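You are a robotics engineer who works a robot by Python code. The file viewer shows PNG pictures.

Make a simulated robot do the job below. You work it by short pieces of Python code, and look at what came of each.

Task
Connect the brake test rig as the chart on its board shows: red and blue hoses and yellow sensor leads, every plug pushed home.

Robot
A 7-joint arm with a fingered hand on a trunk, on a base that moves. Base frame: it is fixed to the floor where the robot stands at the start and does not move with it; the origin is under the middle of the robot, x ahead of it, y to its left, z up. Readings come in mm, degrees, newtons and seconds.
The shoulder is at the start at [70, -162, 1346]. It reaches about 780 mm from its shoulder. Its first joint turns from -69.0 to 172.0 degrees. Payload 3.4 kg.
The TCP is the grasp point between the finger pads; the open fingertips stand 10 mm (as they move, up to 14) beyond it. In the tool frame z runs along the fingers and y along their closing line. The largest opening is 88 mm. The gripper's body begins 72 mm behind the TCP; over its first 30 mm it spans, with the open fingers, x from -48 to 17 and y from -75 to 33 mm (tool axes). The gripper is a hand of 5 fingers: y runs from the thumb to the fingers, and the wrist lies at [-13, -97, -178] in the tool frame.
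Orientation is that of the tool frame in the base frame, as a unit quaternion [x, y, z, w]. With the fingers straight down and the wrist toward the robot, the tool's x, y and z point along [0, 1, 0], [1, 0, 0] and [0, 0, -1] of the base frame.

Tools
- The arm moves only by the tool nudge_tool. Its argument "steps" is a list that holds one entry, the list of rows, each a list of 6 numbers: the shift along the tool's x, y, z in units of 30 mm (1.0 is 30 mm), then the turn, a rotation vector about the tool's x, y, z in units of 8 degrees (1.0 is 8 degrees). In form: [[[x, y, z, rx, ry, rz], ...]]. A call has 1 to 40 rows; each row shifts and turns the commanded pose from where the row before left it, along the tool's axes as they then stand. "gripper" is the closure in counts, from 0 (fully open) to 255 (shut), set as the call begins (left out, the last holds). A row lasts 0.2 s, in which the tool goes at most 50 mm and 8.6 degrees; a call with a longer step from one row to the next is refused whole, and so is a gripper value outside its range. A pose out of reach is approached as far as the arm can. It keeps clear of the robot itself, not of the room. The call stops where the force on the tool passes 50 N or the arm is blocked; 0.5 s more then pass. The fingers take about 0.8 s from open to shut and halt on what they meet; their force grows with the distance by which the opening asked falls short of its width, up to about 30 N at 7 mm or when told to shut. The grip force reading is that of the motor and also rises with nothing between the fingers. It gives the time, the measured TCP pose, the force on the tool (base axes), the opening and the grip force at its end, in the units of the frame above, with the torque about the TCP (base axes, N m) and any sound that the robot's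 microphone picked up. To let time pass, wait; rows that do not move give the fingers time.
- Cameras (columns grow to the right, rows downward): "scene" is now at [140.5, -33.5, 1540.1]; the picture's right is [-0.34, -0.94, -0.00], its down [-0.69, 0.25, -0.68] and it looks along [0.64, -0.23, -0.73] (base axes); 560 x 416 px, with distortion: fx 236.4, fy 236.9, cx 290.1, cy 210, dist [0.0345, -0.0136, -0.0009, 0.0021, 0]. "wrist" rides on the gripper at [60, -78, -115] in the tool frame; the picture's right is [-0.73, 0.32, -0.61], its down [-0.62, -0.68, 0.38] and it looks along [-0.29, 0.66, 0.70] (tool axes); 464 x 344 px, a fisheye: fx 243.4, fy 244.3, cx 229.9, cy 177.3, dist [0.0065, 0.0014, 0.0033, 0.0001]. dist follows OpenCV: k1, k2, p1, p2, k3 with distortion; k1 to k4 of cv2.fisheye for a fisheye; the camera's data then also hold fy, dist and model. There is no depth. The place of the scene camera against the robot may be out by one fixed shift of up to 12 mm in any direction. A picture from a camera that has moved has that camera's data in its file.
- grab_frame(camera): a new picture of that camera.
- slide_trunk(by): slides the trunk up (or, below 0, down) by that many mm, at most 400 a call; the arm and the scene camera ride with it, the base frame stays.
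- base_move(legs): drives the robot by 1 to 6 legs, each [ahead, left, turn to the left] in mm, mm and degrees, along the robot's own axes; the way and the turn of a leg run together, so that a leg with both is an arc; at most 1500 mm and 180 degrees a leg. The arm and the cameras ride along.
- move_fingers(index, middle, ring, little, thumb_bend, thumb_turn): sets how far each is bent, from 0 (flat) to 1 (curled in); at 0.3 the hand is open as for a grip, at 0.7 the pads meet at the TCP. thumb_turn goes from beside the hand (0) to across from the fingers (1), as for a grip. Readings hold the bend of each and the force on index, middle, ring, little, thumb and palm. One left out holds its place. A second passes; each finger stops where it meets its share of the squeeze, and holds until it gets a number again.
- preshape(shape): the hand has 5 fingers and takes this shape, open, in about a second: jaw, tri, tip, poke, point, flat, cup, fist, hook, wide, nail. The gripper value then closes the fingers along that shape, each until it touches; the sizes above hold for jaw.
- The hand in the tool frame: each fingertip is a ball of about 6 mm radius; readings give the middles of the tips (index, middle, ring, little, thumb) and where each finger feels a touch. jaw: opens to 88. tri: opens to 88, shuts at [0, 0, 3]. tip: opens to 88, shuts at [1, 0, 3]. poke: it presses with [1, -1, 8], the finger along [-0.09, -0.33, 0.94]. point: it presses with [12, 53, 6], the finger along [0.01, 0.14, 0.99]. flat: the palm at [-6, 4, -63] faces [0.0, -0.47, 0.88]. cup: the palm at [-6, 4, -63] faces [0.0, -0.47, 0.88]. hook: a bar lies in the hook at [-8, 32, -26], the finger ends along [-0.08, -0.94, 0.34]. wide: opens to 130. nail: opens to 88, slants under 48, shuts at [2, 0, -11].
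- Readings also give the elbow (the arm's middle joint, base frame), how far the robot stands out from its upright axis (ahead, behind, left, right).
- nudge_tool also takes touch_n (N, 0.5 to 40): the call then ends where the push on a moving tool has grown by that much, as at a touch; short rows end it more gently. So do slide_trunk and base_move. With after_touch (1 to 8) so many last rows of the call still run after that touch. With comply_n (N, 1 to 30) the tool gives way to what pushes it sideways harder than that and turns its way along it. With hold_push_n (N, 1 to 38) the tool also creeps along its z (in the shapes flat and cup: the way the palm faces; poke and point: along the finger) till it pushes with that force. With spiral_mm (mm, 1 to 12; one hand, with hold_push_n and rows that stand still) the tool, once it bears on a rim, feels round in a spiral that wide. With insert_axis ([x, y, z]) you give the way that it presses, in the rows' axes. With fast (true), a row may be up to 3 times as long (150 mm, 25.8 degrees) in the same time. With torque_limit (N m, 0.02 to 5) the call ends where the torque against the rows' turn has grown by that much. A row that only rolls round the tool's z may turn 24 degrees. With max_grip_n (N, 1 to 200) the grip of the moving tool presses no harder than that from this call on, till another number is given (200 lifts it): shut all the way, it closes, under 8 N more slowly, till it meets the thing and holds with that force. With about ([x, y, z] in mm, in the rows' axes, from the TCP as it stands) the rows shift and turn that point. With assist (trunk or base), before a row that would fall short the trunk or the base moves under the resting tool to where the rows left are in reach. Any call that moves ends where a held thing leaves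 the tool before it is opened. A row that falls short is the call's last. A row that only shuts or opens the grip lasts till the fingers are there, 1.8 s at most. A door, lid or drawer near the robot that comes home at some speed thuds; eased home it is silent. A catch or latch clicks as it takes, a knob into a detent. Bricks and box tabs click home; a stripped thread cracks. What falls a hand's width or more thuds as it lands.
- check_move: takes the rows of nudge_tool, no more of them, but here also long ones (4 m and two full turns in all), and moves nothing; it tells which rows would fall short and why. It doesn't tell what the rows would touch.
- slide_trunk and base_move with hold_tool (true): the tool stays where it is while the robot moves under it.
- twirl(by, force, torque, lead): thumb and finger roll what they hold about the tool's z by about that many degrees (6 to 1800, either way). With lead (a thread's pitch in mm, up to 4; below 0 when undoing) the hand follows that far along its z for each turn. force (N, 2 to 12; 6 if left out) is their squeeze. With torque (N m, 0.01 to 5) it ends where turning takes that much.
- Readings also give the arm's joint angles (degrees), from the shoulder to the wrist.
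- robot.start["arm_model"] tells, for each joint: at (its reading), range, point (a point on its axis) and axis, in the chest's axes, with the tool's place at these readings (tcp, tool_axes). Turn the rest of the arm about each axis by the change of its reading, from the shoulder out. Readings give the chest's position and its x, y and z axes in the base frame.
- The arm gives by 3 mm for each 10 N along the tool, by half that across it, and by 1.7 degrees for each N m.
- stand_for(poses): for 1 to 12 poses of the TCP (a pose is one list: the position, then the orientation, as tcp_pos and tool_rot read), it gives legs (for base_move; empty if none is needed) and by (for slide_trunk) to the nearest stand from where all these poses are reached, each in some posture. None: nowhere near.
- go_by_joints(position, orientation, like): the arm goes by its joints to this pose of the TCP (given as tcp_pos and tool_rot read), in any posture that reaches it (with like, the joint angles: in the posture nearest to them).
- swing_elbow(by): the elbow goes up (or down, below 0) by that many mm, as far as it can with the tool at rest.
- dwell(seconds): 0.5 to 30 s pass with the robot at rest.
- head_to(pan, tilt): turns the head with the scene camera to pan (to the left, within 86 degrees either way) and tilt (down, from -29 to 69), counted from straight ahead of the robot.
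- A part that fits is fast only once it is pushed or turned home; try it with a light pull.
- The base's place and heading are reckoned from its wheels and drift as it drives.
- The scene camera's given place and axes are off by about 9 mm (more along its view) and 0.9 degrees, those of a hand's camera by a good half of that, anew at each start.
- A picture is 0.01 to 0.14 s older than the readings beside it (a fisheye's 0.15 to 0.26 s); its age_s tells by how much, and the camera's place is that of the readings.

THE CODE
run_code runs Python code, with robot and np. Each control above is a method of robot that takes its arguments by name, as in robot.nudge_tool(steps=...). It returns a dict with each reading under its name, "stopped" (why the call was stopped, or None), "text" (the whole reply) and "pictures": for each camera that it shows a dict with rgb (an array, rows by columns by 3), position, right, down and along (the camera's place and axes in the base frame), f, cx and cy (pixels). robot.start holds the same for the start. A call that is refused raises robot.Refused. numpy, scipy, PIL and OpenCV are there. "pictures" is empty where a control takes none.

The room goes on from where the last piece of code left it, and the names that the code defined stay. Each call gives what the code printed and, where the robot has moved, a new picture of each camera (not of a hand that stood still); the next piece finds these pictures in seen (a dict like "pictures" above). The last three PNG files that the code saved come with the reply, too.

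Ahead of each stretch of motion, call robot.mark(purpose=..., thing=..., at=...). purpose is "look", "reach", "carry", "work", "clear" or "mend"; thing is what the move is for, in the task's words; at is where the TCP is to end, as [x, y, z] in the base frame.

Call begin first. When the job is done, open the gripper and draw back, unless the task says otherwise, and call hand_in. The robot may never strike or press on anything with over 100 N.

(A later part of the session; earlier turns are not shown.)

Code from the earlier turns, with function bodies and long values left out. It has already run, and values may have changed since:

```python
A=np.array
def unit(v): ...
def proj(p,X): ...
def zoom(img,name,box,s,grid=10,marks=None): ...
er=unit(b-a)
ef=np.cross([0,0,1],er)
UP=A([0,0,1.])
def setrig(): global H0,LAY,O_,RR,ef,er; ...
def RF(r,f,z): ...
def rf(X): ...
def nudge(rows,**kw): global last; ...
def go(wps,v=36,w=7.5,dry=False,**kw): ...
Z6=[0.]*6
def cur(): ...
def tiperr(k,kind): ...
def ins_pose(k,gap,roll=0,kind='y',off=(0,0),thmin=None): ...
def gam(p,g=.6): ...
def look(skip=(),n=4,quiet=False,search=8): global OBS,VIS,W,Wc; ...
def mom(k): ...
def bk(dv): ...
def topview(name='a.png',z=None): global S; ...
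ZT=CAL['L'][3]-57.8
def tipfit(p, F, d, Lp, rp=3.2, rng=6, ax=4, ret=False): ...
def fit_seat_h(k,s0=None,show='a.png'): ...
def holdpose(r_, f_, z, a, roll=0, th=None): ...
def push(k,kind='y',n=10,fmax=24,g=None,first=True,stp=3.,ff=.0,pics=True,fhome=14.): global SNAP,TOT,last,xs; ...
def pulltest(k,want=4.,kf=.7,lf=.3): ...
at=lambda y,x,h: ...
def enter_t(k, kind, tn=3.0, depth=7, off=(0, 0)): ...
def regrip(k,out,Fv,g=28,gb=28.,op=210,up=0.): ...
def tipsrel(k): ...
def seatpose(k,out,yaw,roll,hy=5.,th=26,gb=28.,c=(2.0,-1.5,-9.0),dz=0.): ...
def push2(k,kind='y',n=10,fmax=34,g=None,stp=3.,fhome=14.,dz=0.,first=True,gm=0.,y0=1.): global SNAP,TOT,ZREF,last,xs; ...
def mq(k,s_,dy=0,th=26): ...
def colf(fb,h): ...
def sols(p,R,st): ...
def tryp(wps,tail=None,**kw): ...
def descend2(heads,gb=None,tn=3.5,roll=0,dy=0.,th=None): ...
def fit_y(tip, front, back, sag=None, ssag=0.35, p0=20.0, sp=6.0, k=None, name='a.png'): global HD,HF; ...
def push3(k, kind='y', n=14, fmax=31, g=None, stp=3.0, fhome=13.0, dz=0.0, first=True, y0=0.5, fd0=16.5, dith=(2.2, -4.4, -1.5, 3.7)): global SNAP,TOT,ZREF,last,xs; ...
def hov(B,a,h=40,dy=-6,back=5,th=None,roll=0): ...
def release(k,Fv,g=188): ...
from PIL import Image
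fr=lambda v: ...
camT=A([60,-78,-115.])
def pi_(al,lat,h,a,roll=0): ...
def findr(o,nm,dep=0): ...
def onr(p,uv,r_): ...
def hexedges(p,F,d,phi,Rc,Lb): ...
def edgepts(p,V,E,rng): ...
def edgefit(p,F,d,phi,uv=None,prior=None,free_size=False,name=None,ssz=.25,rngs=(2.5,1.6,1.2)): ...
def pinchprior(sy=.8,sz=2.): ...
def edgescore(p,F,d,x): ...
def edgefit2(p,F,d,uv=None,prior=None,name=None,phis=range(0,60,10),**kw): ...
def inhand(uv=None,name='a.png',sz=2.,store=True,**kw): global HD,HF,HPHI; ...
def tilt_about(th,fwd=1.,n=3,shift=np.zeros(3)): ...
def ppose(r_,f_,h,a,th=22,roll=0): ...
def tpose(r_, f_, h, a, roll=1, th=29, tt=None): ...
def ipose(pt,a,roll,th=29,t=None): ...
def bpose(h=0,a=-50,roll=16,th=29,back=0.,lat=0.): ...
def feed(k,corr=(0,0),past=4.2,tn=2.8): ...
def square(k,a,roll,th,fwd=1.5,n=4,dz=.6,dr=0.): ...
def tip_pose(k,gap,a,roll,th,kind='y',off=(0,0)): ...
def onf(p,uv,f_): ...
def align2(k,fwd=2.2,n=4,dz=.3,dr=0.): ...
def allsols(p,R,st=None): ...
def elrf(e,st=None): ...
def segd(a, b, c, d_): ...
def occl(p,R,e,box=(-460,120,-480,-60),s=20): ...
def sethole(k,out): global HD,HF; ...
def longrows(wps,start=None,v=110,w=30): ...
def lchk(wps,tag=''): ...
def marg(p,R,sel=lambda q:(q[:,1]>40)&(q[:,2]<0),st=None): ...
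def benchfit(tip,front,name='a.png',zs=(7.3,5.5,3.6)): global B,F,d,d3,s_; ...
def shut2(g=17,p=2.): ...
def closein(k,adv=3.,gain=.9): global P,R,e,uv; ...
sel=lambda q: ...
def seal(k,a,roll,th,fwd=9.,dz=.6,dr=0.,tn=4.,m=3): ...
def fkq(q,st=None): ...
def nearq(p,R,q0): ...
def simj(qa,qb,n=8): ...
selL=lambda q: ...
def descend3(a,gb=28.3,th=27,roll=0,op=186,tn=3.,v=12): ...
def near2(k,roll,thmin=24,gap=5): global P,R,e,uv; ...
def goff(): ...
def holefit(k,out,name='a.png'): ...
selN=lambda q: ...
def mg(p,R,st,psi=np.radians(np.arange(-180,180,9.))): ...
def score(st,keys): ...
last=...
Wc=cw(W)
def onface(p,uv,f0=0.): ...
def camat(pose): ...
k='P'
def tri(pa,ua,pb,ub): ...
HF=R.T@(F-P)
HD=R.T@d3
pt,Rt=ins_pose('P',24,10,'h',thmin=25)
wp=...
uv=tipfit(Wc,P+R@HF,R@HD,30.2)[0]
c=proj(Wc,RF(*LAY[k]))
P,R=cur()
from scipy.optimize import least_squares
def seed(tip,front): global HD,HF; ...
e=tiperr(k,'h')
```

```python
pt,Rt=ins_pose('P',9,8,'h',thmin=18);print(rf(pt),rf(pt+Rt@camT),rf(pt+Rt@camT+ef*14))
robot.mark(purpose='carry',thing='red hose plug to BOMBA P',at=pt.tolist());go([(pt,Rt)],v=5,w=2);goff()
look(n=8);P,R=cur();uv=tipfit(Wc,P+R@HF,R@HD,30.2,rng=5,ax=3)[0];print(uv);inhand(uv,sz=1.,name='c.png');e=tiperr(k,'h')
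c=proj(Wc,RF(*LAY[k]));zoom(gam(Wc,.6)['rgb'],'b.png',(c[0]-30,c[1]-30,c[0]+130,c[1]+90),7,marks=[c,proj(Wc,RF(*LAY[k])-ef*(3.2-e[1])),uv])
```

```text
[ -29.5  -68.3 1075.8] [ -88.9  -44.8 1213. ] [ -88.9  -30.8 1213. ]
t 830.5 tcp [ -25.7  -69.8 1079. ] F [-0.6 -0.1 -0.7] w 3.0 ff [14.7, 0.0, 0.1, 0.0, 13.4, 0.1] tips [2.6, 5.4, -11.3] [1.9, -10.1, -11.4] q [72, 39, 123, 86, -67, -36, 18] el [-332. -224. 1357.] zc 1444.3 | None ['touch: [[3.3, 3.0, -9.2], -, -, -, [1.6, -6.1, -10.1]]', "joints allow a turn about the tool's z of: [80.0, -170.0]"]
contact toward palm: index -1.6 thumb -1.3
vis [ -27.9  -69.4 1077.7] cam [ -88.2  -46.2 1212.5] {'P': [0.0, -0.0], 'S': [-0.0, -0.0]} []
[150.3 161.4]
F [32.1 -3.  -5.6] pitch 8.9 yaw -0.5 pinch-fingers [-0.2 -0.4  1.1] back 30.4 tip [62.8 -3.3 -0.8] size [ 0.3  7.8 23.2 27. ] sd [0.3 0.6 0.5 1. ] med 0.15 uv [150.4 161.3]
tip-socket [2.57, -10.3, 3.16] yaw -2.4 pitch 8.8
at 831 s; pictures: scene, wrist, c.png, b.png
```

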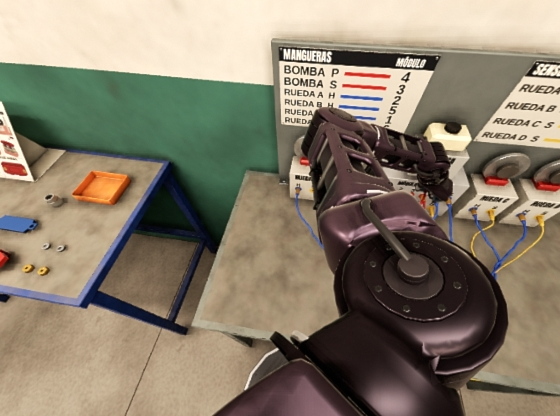

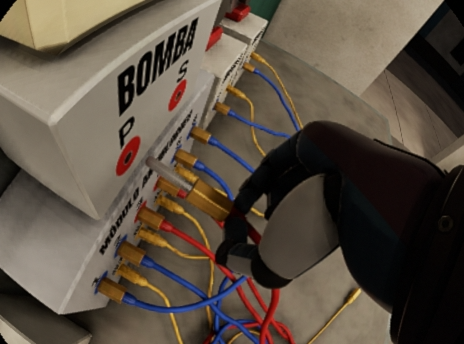

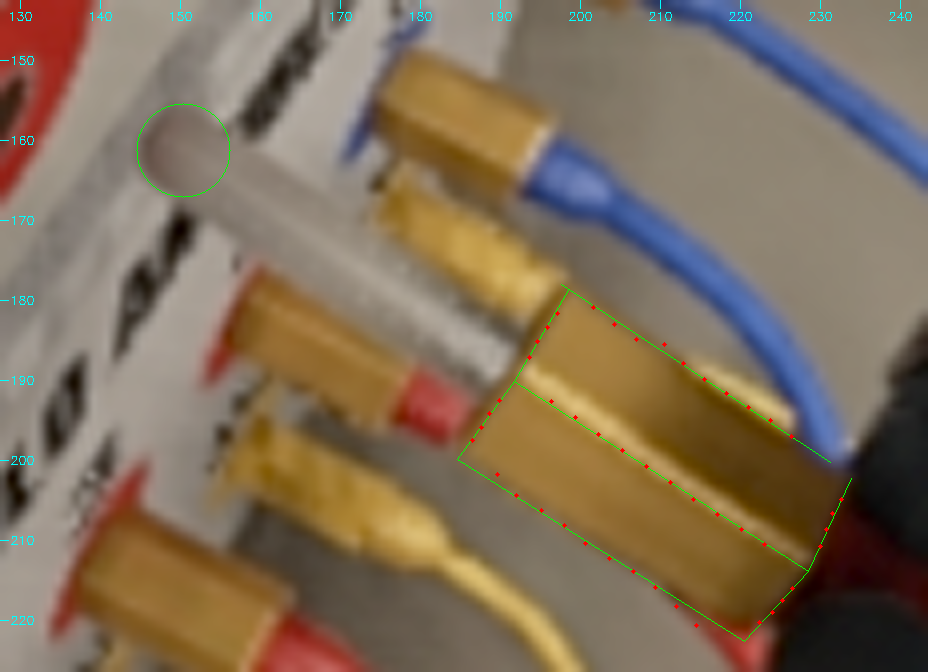

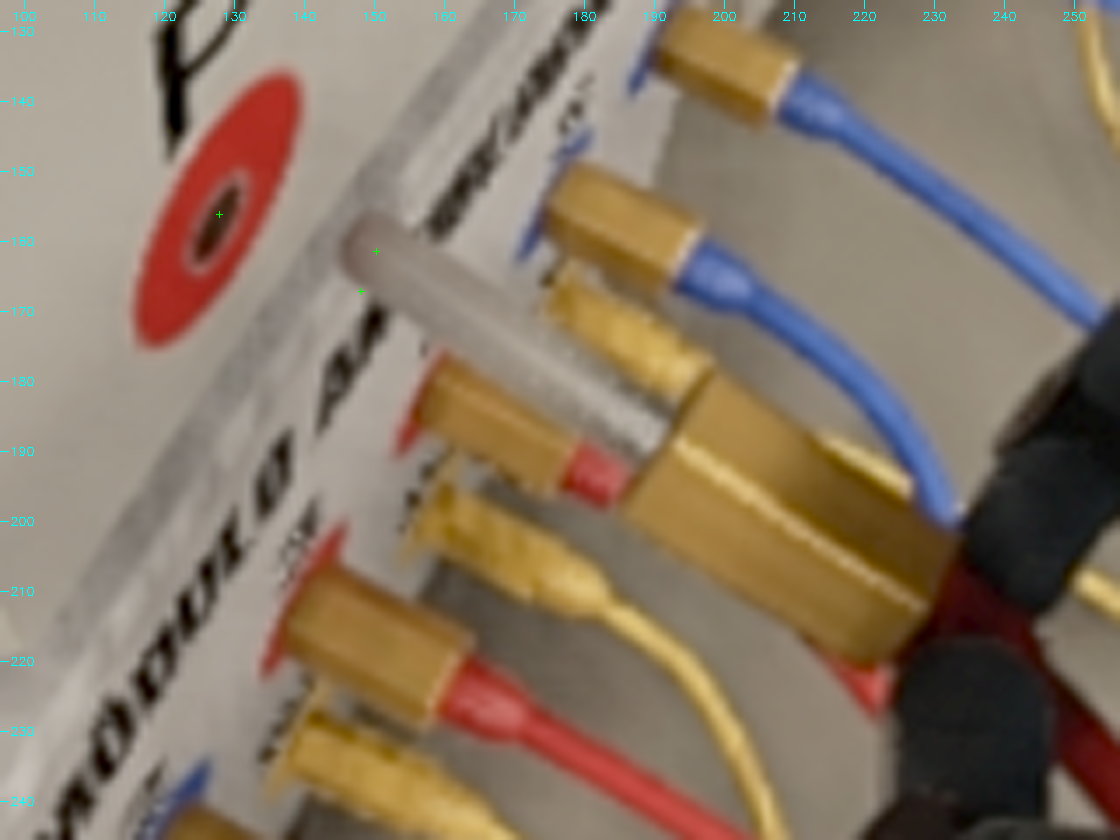

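```python
print(onface(Wc,(127.4,157.3))-LAY[k])
dv=-(er*(e[0]+.3)+UP*(e[2]+.2))*.9+ef*5.5;nudge([bk(dv*.4),bk(dv*.4),bk(dv*.2)]);goff()
look(n=8);P,R=cur();uv=tipfit(Wc,P+R@HF,R@HD,30.2,rng=3,ax=2)[0];print(uv);inhand(uv,sz=1.,name='c.png');e=tiperr(k,'h')
c=proj(Wc,RF(*LAY[k]));zoom(gam(Wc,.6)['rgb'],'b.png',(c[0]-30,c[1]-30,c[0]+70,c[1]+50),10,marks=[c,proj(Wc,RF(*LAY[k])-ef*(3.2-e[1])),uv])
```

```text
[-0.   0.4 -1.5]
t 831.6 tcp [ -30.2  -64.6 1073.1] F [-1.4 -0.1 -0.5] w 3.0 ff [14.8, 0.0, 0.1, 0.0, 13.5, 0.0] tips [2.6, 5.4, -11.3] [1.9, -10.1, -11.4] q [71, 39, 124, 85, -69, -35, 20] el [-330. -226. 1358.] zc 1444.3 | None ['touch: [[2.9, 2.5, -8.5], -, -, -, [2.7, -5.7, -11.0]]', "joints allow a turn about the tool's z of: [70.0, -160.0]"]
contact toward palm: index -2.4 thumb 0.0
vis [ -30.   -64.4 1072.9] cam [ -90.4  -40.7 1207.6] {'P': [0.1, 0.1], 'S': [-0.0, -0.1]} []
[149.9 161.8]
F [32.3 -3.1 -5.9] pitch 9.1 yaw -1.1 pinch-fingers [-0.1 -0.2  0.7] back 30.5 tip [62.9 -3.7 -1. ] size [ 2.7  7.8 23.2 27. ] sd [0.3 0.6 0.5 1.1] med 0.16 uv [150.1 161.3]
tip-socket [0.19, -5.09, -1.51] yaw -1.9 pitch 8.6
at 832 s; pictures: scene, wrist, c.png, b.png
```

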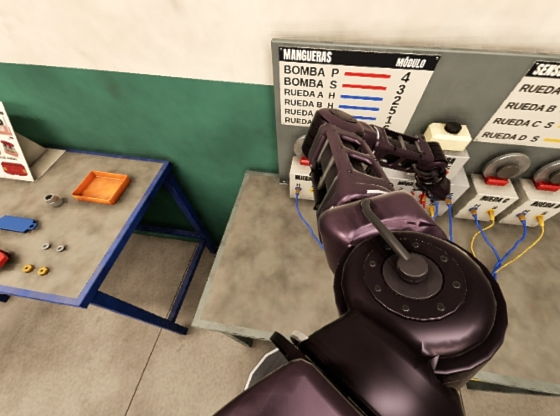

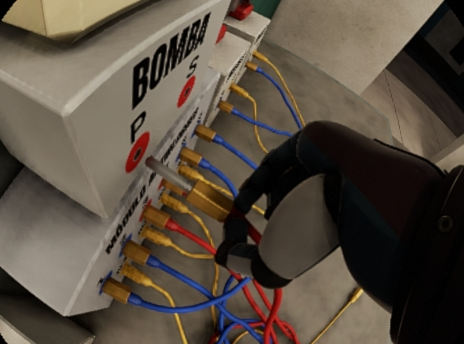

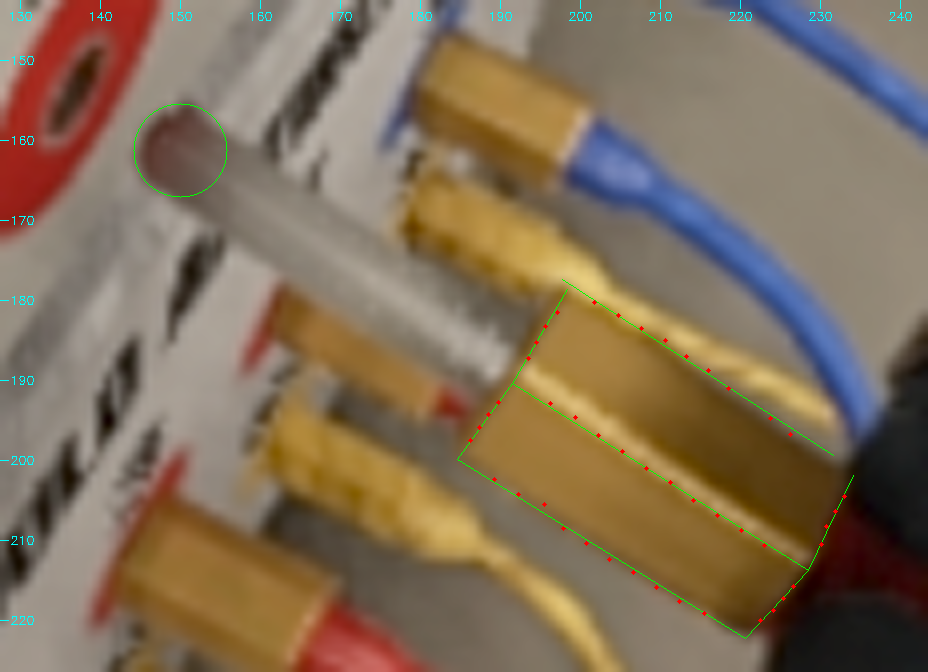

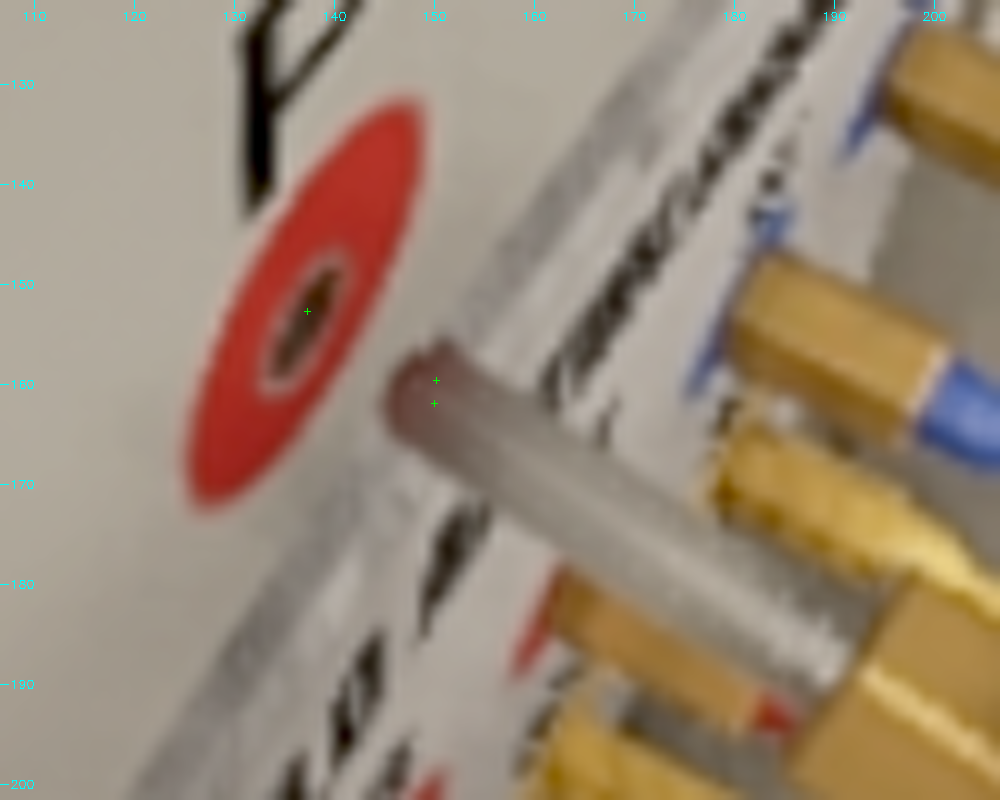

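```python
dv=-er*.5+UP*1.1+ef*2.8;nudge([bk(dv*.5),bk(dv*.5)]);goff()
look(n=8);P,R=cur();uv=tipfit(Wc,P+R@HF,R@HD,30.2,rng=3,ax=2)[0];print(uv);inhand(uv,sz=1.,name='c.png');e=tiperr(k,'h')
c=proj(Wc,RF(*LAY[k]));zoom(gam(Wc,.6)['rgb'],'b.png',(c[0]-30,c[1]-30,c[0]+70,c[1]+50),10,marks=[c,proj(Wc,RF(*LAY[k])-ef*(3.2-e[1])),uv])
```

```text
t 832.3 tcp [ -31.2  -62.4 1074.4] F [-0.1 -0.1 -0.3] w 3.0 ff [14.9, 0.0, 0.0, 0.0, 13.5, 0.0] tips [2.6, 5.4, -11.3] [1.9, -10.1, -11.4] q [72, 39, 123, 84, -70, -35, 21] el [-329. -225. 1359.] zc 1444.3 | None ['touch: [[2.8, 3.0, -8.9], -, -, -, [1.9, -5.8, -10.2]]', "joints allow a turn about the tool's z of: [70.0, -160.0]"]
contact toward palm: index -2.0 thumb -1.1
vis [ -31.3  -63.2 1074.1] cam [ -91.6  -39.3 1208.9] {'P': [0.0, 0.1], 'S': [-0.0, -0.1]} []
[150.5 161.9]
F [32.1 -2.7 -5.5] pitch 10.5 yaw -0.8 pinch-fingers [-0.   0.1  0.3] back 30.4 tip [62.5 -3.1  0.1] size [ 5.9  7.9 23.2 27. ] sd [0.3 0.5 0.5 0.9] med 0.21 uv [150.4 161.9]
tip-socket [-0.68, -3.87, -1.55] yaw -1.9 pitch 7.0
at 832 s; pictures: scene, wrist, c.png, b.png
```

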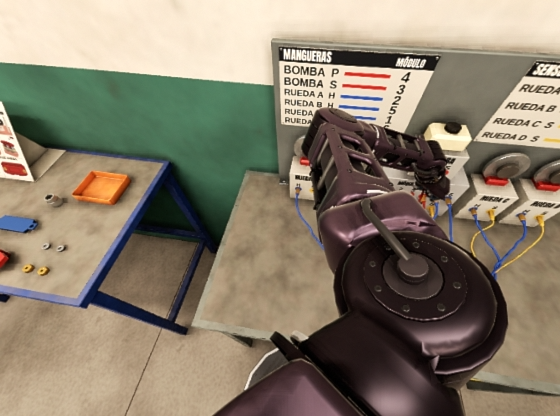

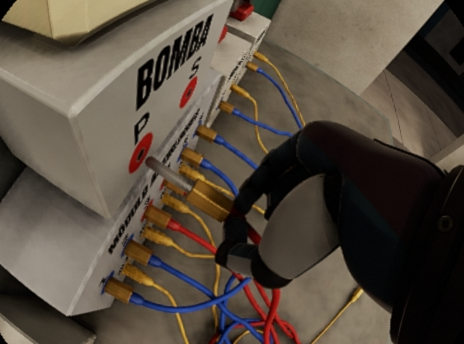

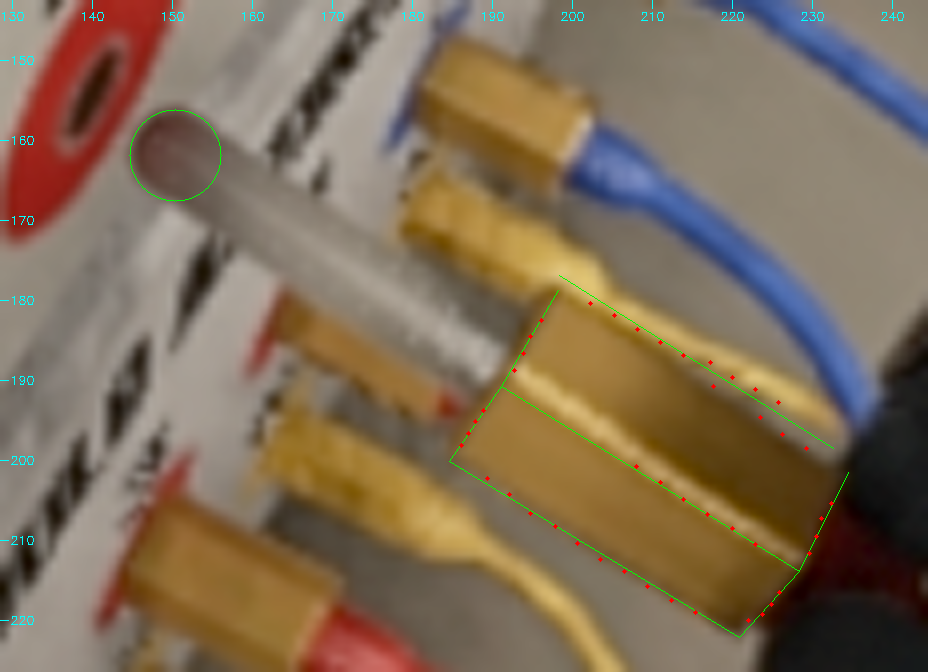

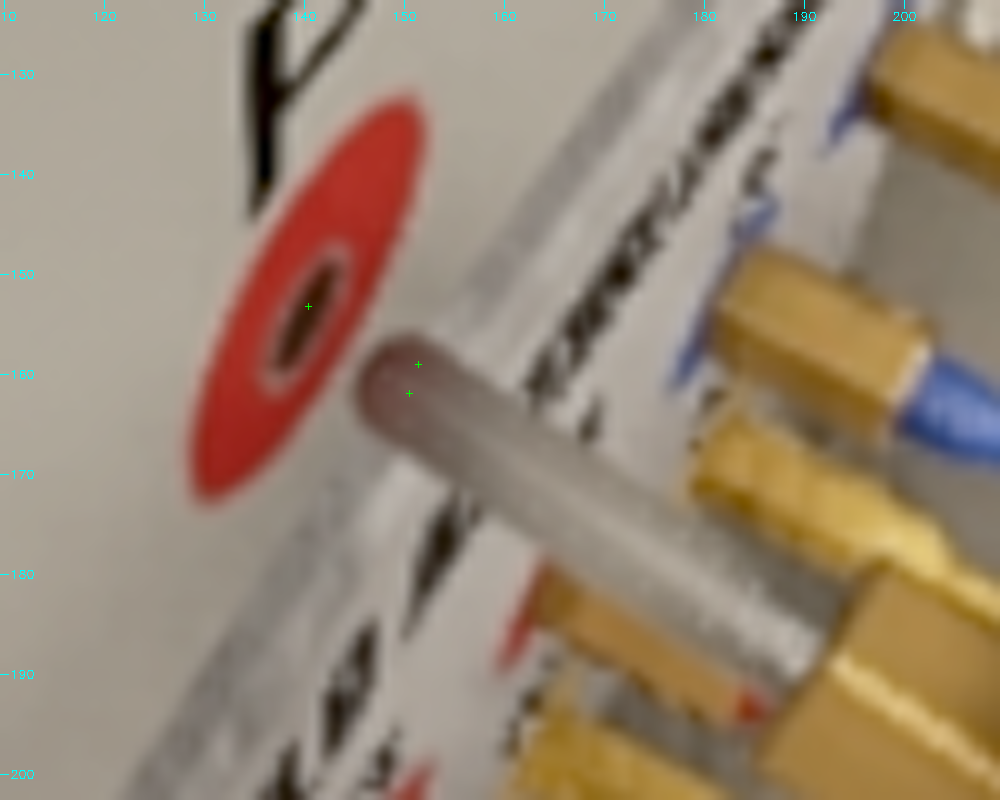

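```python
HF=A([32.2,-2.95,-5.7]);HD=unit(A([62.7,-3.45,-.6])-HF);tiperr(k,'h')
feed(k,(.4,.8),past=4.8);goff()
```

```text
tip-socket [-0.91, -3.86, -0.77] yaw -2.0 pitch 8.1
t 834.1 tcp [ -29.2  -53.4 1075.6] F [-0.9 -1.3 -0.8] w 3.0 ff [14.7, 0.1, 0.0, 0.0, 13.9, 0.0] tips [2.6, 5.4, -11.3] [1.9, -10.1, -11.4] q [72, 40, 124, 82, -73, -34, 24] el [-324. -225. 1363.] zc 1445.2 | None ['touch: [[3.6, 2.8, -8.6], -, -, -, [2.1, -4.6, -9.9]]', "joints allow a turn about the tool's z of: [70.0, -160.0]"]
vis [ -30.6  -53.3 1075.1] cam [ -90.8  -29.9 1209.9] {'S': [0.0, -0.0]} []
tip-socket [-0.31, 5.94, 0.29] yaw -1.9 pitch 8.2
F [-0.9 -1.3 -0.8] M about hole [ 59.3 -10.2 -85. ]
index [  5.6 -54.1  -8.8] thumb [ -9.8 -54.3  -6.8] mid [ -2.1 -54.2  -7.8]
contact toward palm: index -2.0 thumb -1.2
at 834 s; pictures: scene, wrist, b.png
```

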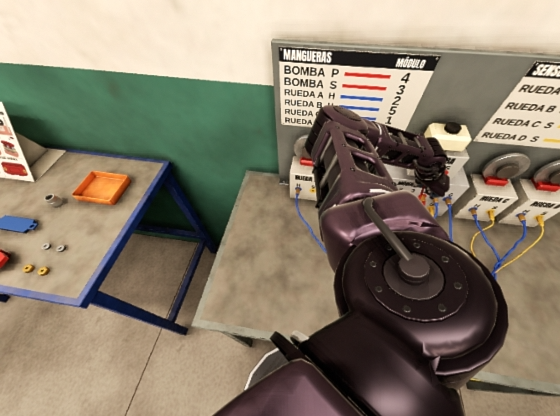

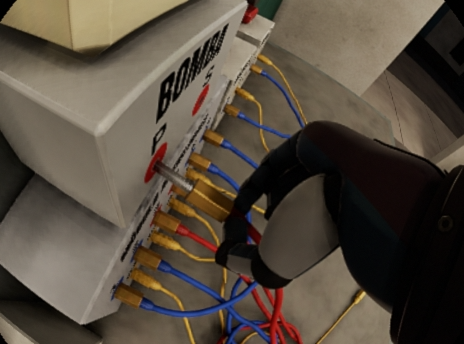

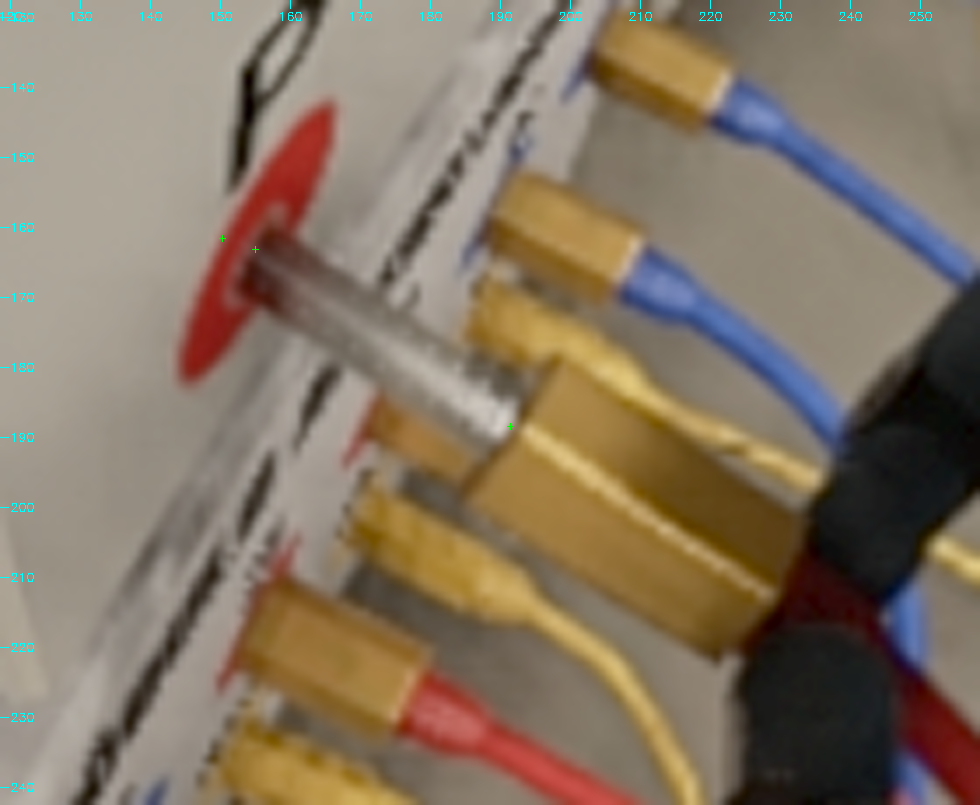

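```python
seal(k,-1,10,25,fwd=6,dz=.5,dr=-.7,m=4);goff()
c=proj(Wc,RF(*LAY[k]));zoom(gam(Wc,.6)['rgb'],'b.png',(c[0]-35,c[1]-35,c[0]+105,c[1]+80),7,marks=[c,proj(Wc,RF(*LAY[k])+er*-.7-UP*.4-ef*20),proj(Wc,RF(*LAY[k])+er*-.7-UP*.4-ef*43)])
```

```text
cam at seat [ -83.8  -19.9 1224.7] every row is in reach

t 835.6 tcp [ -28.3  -50.3 1080.8] F [ 0.6 -1.6 -0.8] w 2.6 ff [15.6, 0.1, 0.0, 0.1, 16.1, 0.0] tips [3.3, 6.0, -9.9] [0.9, -10.4, -12.1] q [72, 40, 124, 84, -62, -34, 16] el [-323. -222. 1363.] zc 1444.4 | stopped in row 4: the force on the tool changed by as much as was asked; the commanded pose now lies on the row's line, as far along as the tool got ['touch: [[3.3, 2.9, -7.8], -, -, -, [3.1, -7.0, -8.4]]', "joints allow a turn about the tool's z of: [80.0, -160.0]", "stopped in row 4: the force on the tool changed by as much as was asked; the commanded pose now lies on the row's line, as far along as the tool got"]
index [  6.9 -49.4  -4.7] thumb [ -9.1 -52.1  -0.9] mid [ -1.1 -50.7  -2.8]
F [ 0.6 -1.6 -0.8] M about hole [-0.   5.8 51. ]
contact toward palm: index -1.9 thumb -2.3
at 836 s; pictures: scene, wrist, b.png
```

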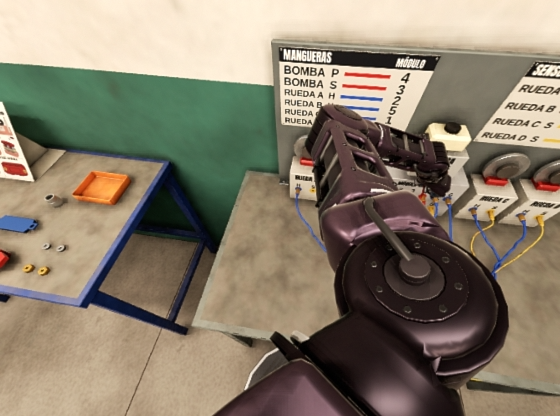

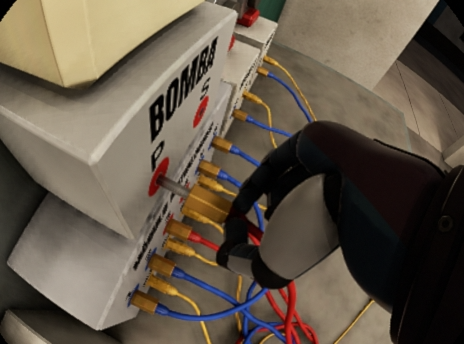

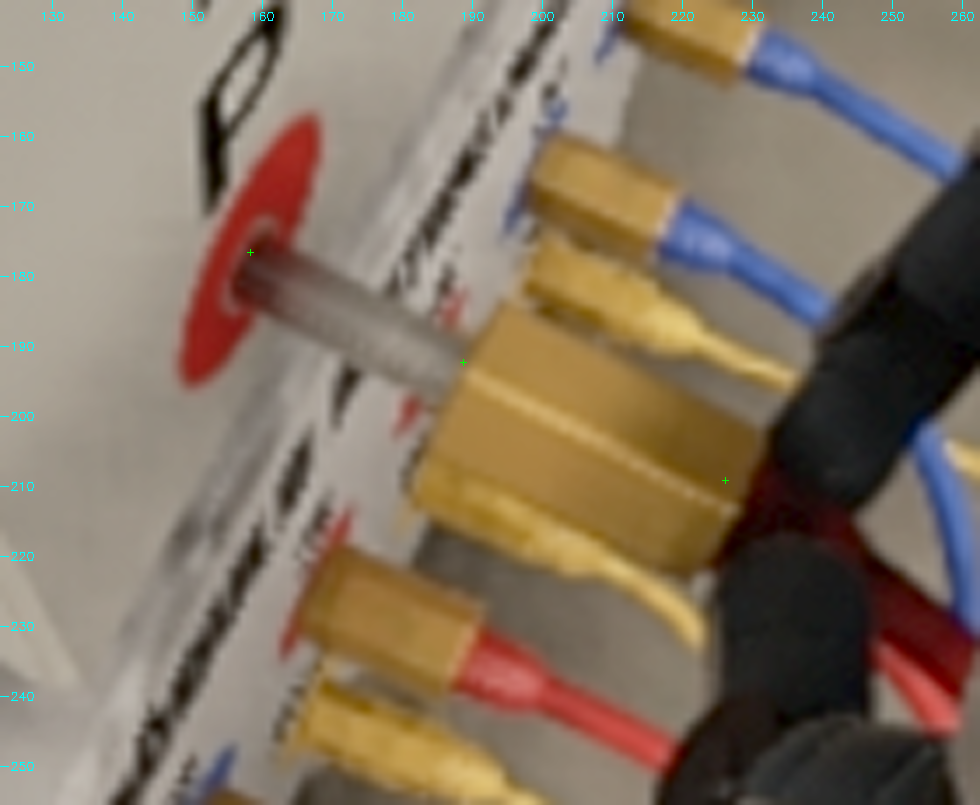

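```python
sethole(k,20.4)
nudge([bk(UP*1.4+er*.2+ef*1),bk(UP*1.+ef*2),bk(ef*2),Z6,Z6]);goff();look(n=4,quiet=True);tipsrel(k);mom(k);xs,im=fit_seat_h(k,None,None)
c=proj(Wc,RF(*LAY[k]));zoom(gam(Wc,.6)['rgb'],'b.png',(c[0]-35,c[1]-35,c[0]+105,c[1]+80),7,marks=[c,proj(Wc,RF(*LAY[k])+er*-.7-UP*.4-ef*xs[0]),proj(Wc,RF(*LAY[k])+er*-.7-UP*.4-ef*(xs[0]+23.3))])
```

```text
t 836.6 tcp [ -29.1  -46.8 1083.8] F [-0.  -4.8 -2.4] w 2.6 ff [15.5, 0.0, 0.0, 0.0, 15.9, 0.1] tips [3.3, 6.0, -9.9] [-0.2, -9.6, -12.3] q [73, 41, 124, 83, -63, -34, 17] el [-322. -220. 1365.] zc 1443.8 | None ['mean force: [-5.77, 2.83, -1.36]', 'touch: [[2.3, 2.9, -8.9], -, -, -, [1.4, -6.9, -7.9]]', "joints allow a turn about the tool's z of: [80.0, -160.0]"]
contact toward palm: index -1.3 thumb -3.2
index [  7.8 -47.   -2.3] thumb [ -7.6 -50.8   1.1] mid [  0.1 -48.9  -0.6]
F [-0.3 -5.6 -1.9] M about hole [ 71.2 -41.3 -34.2]
seat: out 19.1 yaw -1.4 lat -2.3 grip back 29.0 phi 21
at 837 s; pictures: scene, wrist, b.png
```

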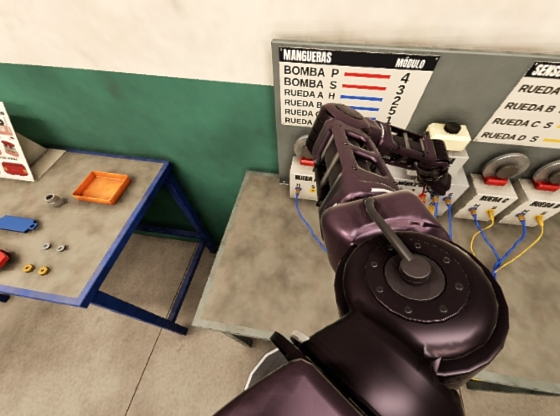

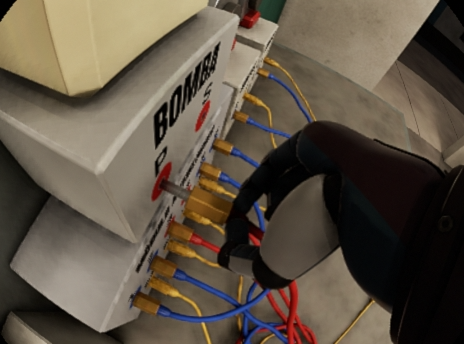

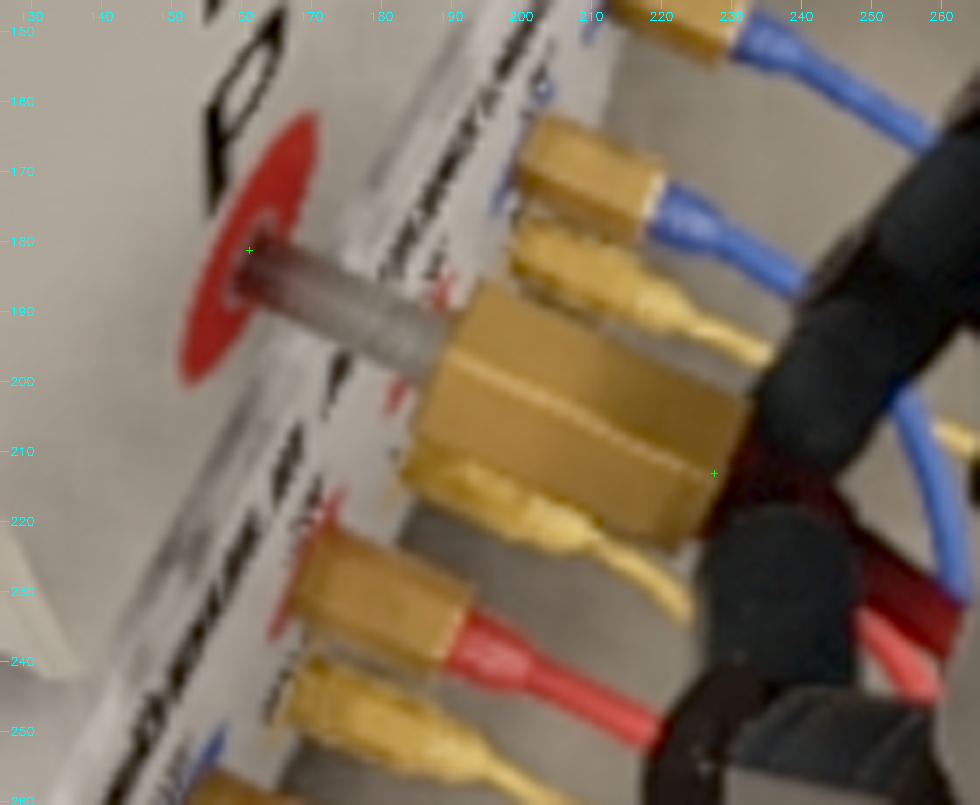

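```python
push(k,'h',n=3,g=18,stp=[4.5,5,5]);goff();tipsrel(k)
```

```text
F [-0.3 -5.6 -1.9] M about hole [ 71.2 -41.3 -34.2]
t 837.3 tcp [ -29.   -43.1 1082.8] w 2.1 ff 16.2 16.4   | F [-1.1 -7.5  0.2] M about hole [-31.4  16.6 -50.9]
seat: out 16.0 yaw -1.2 lat -2.2 grip back 28.3 phi 21
t 838.0 tcp [ -28.2  -39.9 1084.8] w 2.3 ff 19.3 17.0   | F [ -0.9 -11.6   0.9] M about hole [-92.5  51.4 -66.6]
seat: out 13.4 yaw -0.5 lat -2.1 grip back 28.1 phi 22
t 838.7 tcp [ -28.2  -35.5 1086.6] w 2.1 ff 20.7 16.8   | F [ -0.3 -12.7   0.4] M about hole [-51.8   5.6 -96.2]
seat: out 9.0 yaw -1.6 lat -1.9 grip back 28.2 phi 20
snap False commanded [-1.4 14.5  0.5]
contact toward palm: index -1.7 thumb -0.9
index [  7.8 -36.1   0.3] thumb [ -7.8 -39.5   1.6] mid [ -0.  -37.8   1. ]
at 839 s; pictures: scene, wrist, a.png
```

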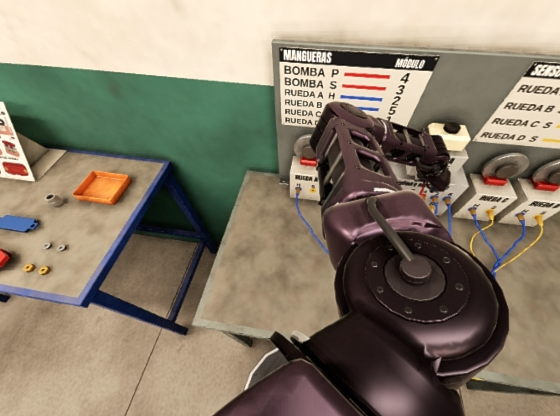

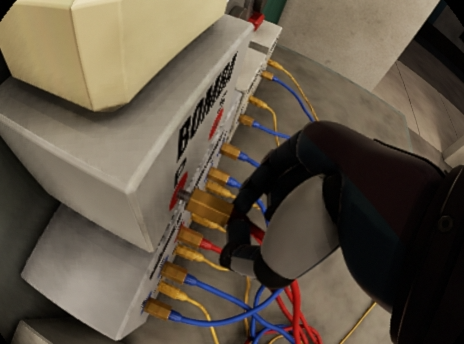

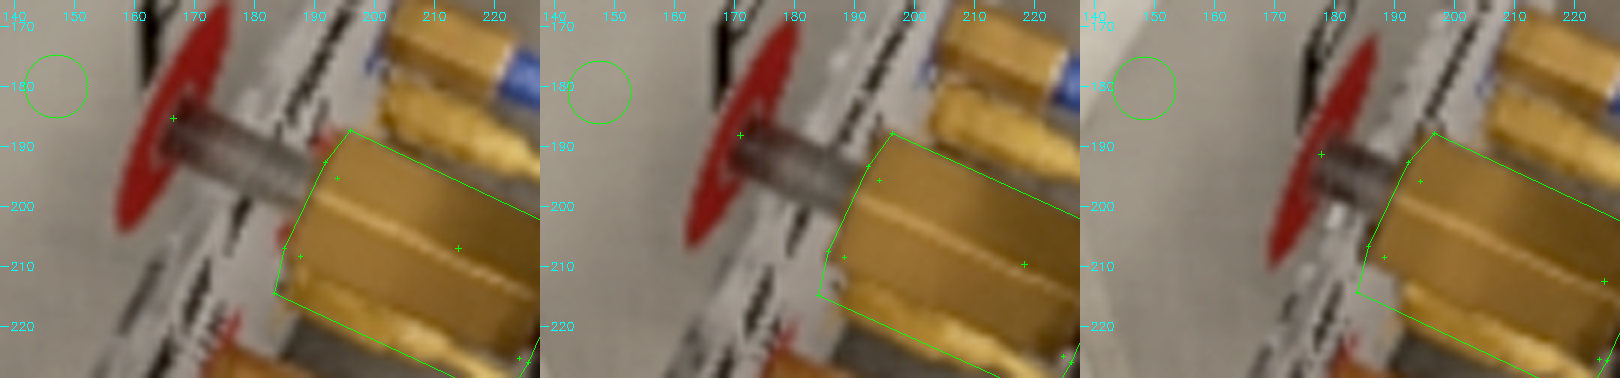

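```python
push(k,'h',n=6,first=False,stp=[4.5,4,3.5,3,3,3]);goff();tipsrel(k)
```

```text
F [ -0.3 -12.7   0.4] M about hole [-65.4   6.3 -84.2]
t 839.4 tcp [ -28.   -31.2 1085.7] w 2.1 ff 20.6 16.4   | F [  0.4 -11.3  -0.3] M about hole [-73.1 -18.  -53.3]
seat: out 3.6 yaw -1.9 lat -1.6 grip back 28.3 phi 13
t 840.1 tcp [ -29.5  -27.1 1087. ] w 1.5 ff 23.6 15.6  snap | F [  1.5 -14.6  -3. ] M about hole [ 30.   22.7 -46.5]
seat: out 0.6 yaw -2.9 lat -1.3 grip back 28.3 phi 10
t 840.8 tcp [ -29.2  -27.  1087.3] w 1.5 ff 28.3 16.0   | F [ -0.4 -19.4  -3.4] M about hole [ 28.8  -8.4 -93. ]
seat: out 0.5 yaw -2.7 lat -1.1 grip back 28.2 phi 12
snap True commanded [-3.1 26.   1.5]
contact toward palm: index -2.9 thumb -1.2
index [  7.5 -27.7   1.4] thumb [ -7.8 -31.8   2.9] mid [ -0.2 -29.8   2.1]
at 841 s; pictures: scene, wrist, a.png
```

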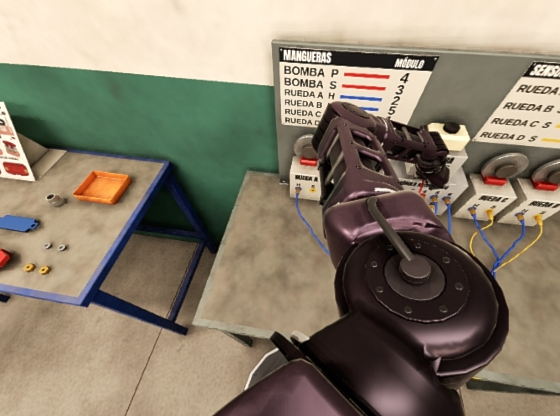

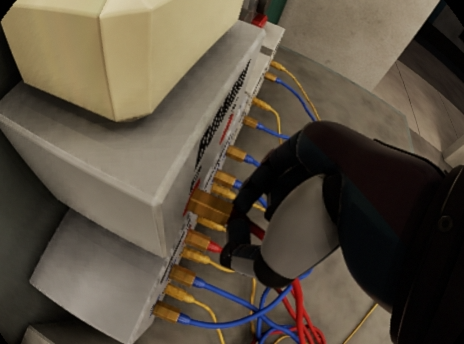

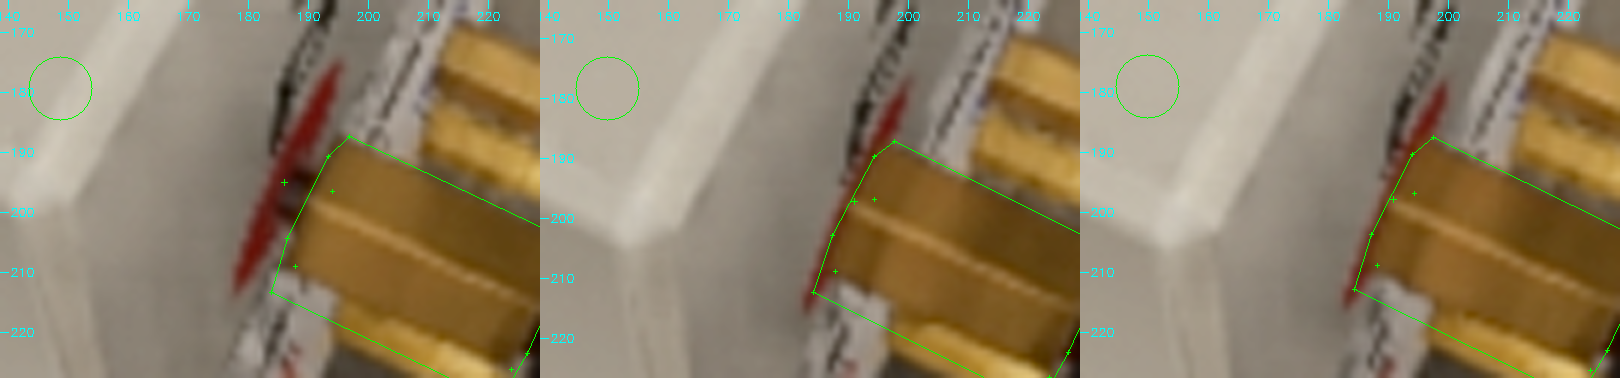

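```python
Fv=pulltest(k,4,.62);goff();look(n=4,quiet=True);xs,im=fit_seat_h(k,None,None);Image.fromarray(im).save('a.png')
```

```text
F [ -0.4 -19.4  -3.4] M about hole [ 16.   -8.8 -88.9]
t 842.1 tcp [ -29.6  -30.7 1085.4] F [3.  3.3 2.2] w 1.4 ff [19.1, 0.1, 0.0, 0.0, 16.9, 0.0] tips [3.3, 6.0, -9.9] [0.6, -9.7, -11.7] q [73, 42, 123, 80, -68, -33, 22] el [-320. -219. 1371.] zc 1444.7 | None ['mean force: [2.11, -3.88, 1.15]', 'touch: [[4.2, 3.7, -7.1], -, -, -, [3.8, -5.7, -8.0]]', "joints allow a turn about the tool's z of: [70.0, -150.0]"]
F [2.9 3.4 1.7] M about hole [-90.5 -10.9  77.5]
contact toward palm: index -2.1 thumb -1.9
seat: out 0.9 yaw -4.3 lat -0.6 grip back 30.2 phi 3
at 842 s; pictures: scene, wrist, a.png
```

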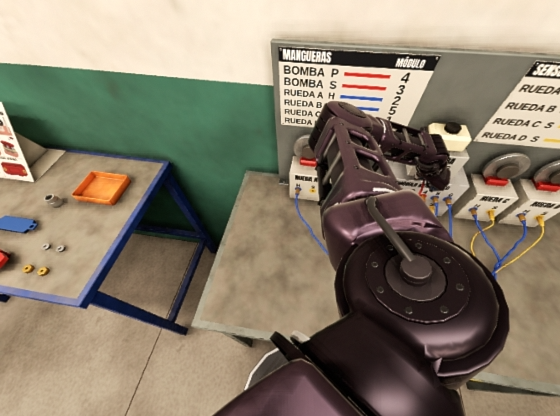

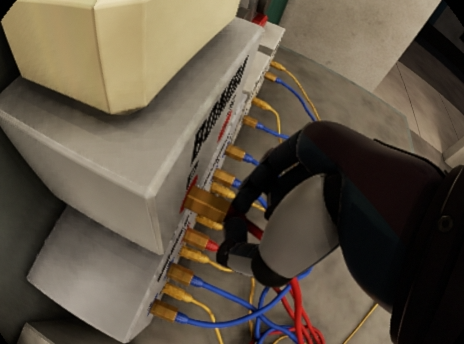

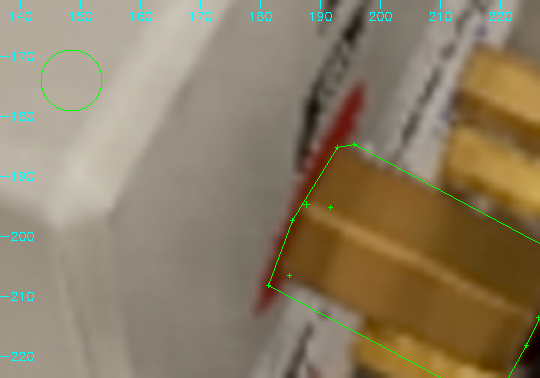

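```python
Fv0=Fv
P,R=cur();w1=(P-R[:,2]*24-ef*8,R)
pts=[RF(r_,f_,ZT+5) for r_,f_ in((-22,-335),(-22,-390),(-100,-170),(-100,-300),(35,-370),(-200,-290),(-190,-120))]
ims=[]
for c_ in((-60,-230,1110,0,5,27),(-90,-270,1080,5,0,27),(-130,-280,1060,20,0,27),(-120,-240,1080,-10,5,27)):
    po=holdpose(*c_);p=camat(po);ims.append(zoom(Wc['rgb'],None,(0,0,464,344),1,0,marks=[proj(p,x) for x in pts]));lchk([w1,po],str(c_));print(allsols(*po))
Image.fromarray(np.vstack([np.hstack(ims[:2]),np.hstack(ims[2:])])).resize((1392,1032)).save('a.png')
for a_ in(130,160,180,200): print(a_,allsols(*holdpose(-30,-335,888,a_,0,26)))
print('y',allsols(*holdpose(15,-355,888,-122,0,26)))
```

```text
(-60, -230, 1110, 0, 5, 27) 3 every row is in reach
['out 13 [43, 7, 120, 130, -21, -70, 13]', 'mid 7 [32, 1, 113, 130, -21, -75, 27]', 'outflip 4 [67, 120, -133, 130, -159, 72, 20]']
(-90, -270, 1080, 5, 0, 27) 4 every row is in reach
['out 8 [55, 6, 139, 134, 0, -60, -15]', 'mid 10 [35, -10, 122, 134, -9, -62, 18]', 'in 10 [28, -14, 115, 134, -12, -64, 29]', 'outflip 0 [124, 81, 142, 134, -164, 79, 61]']
(-130, -280, 1060, 20, 0, 27) 4 every row is in reach
['out 4 [-57, 7, 32, 134, -15, -77, 127]', 'mid 10 [-47, -7, 42, 134, -15, -72, 107]', 'in 10 [-40, -13, 49, 134, -14, -70, 97]']
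(-120, -240, 1080, -10, 5, 27) 3 every row is in reach
['out 14 [-45, 104, -36, 130, 36, -68, -119]', 'mid 14 [39, -12, 109, 130, -35, -62, 47]', 'in 14 [35, -13, 105, 130, -36, -65, 52]', 'outflip 14 [-45, 104, -36, 130, -144, 68, 61]']
130 []
160 []
180 []
200 []
y ['out 14 [-18, 54, -59, 29, 139, -68, -157]', 'outflip 14 [3, 53, -130, 29, 18, 65, 7]']
at 842 s; pictures: scene, wrist, a.png
```

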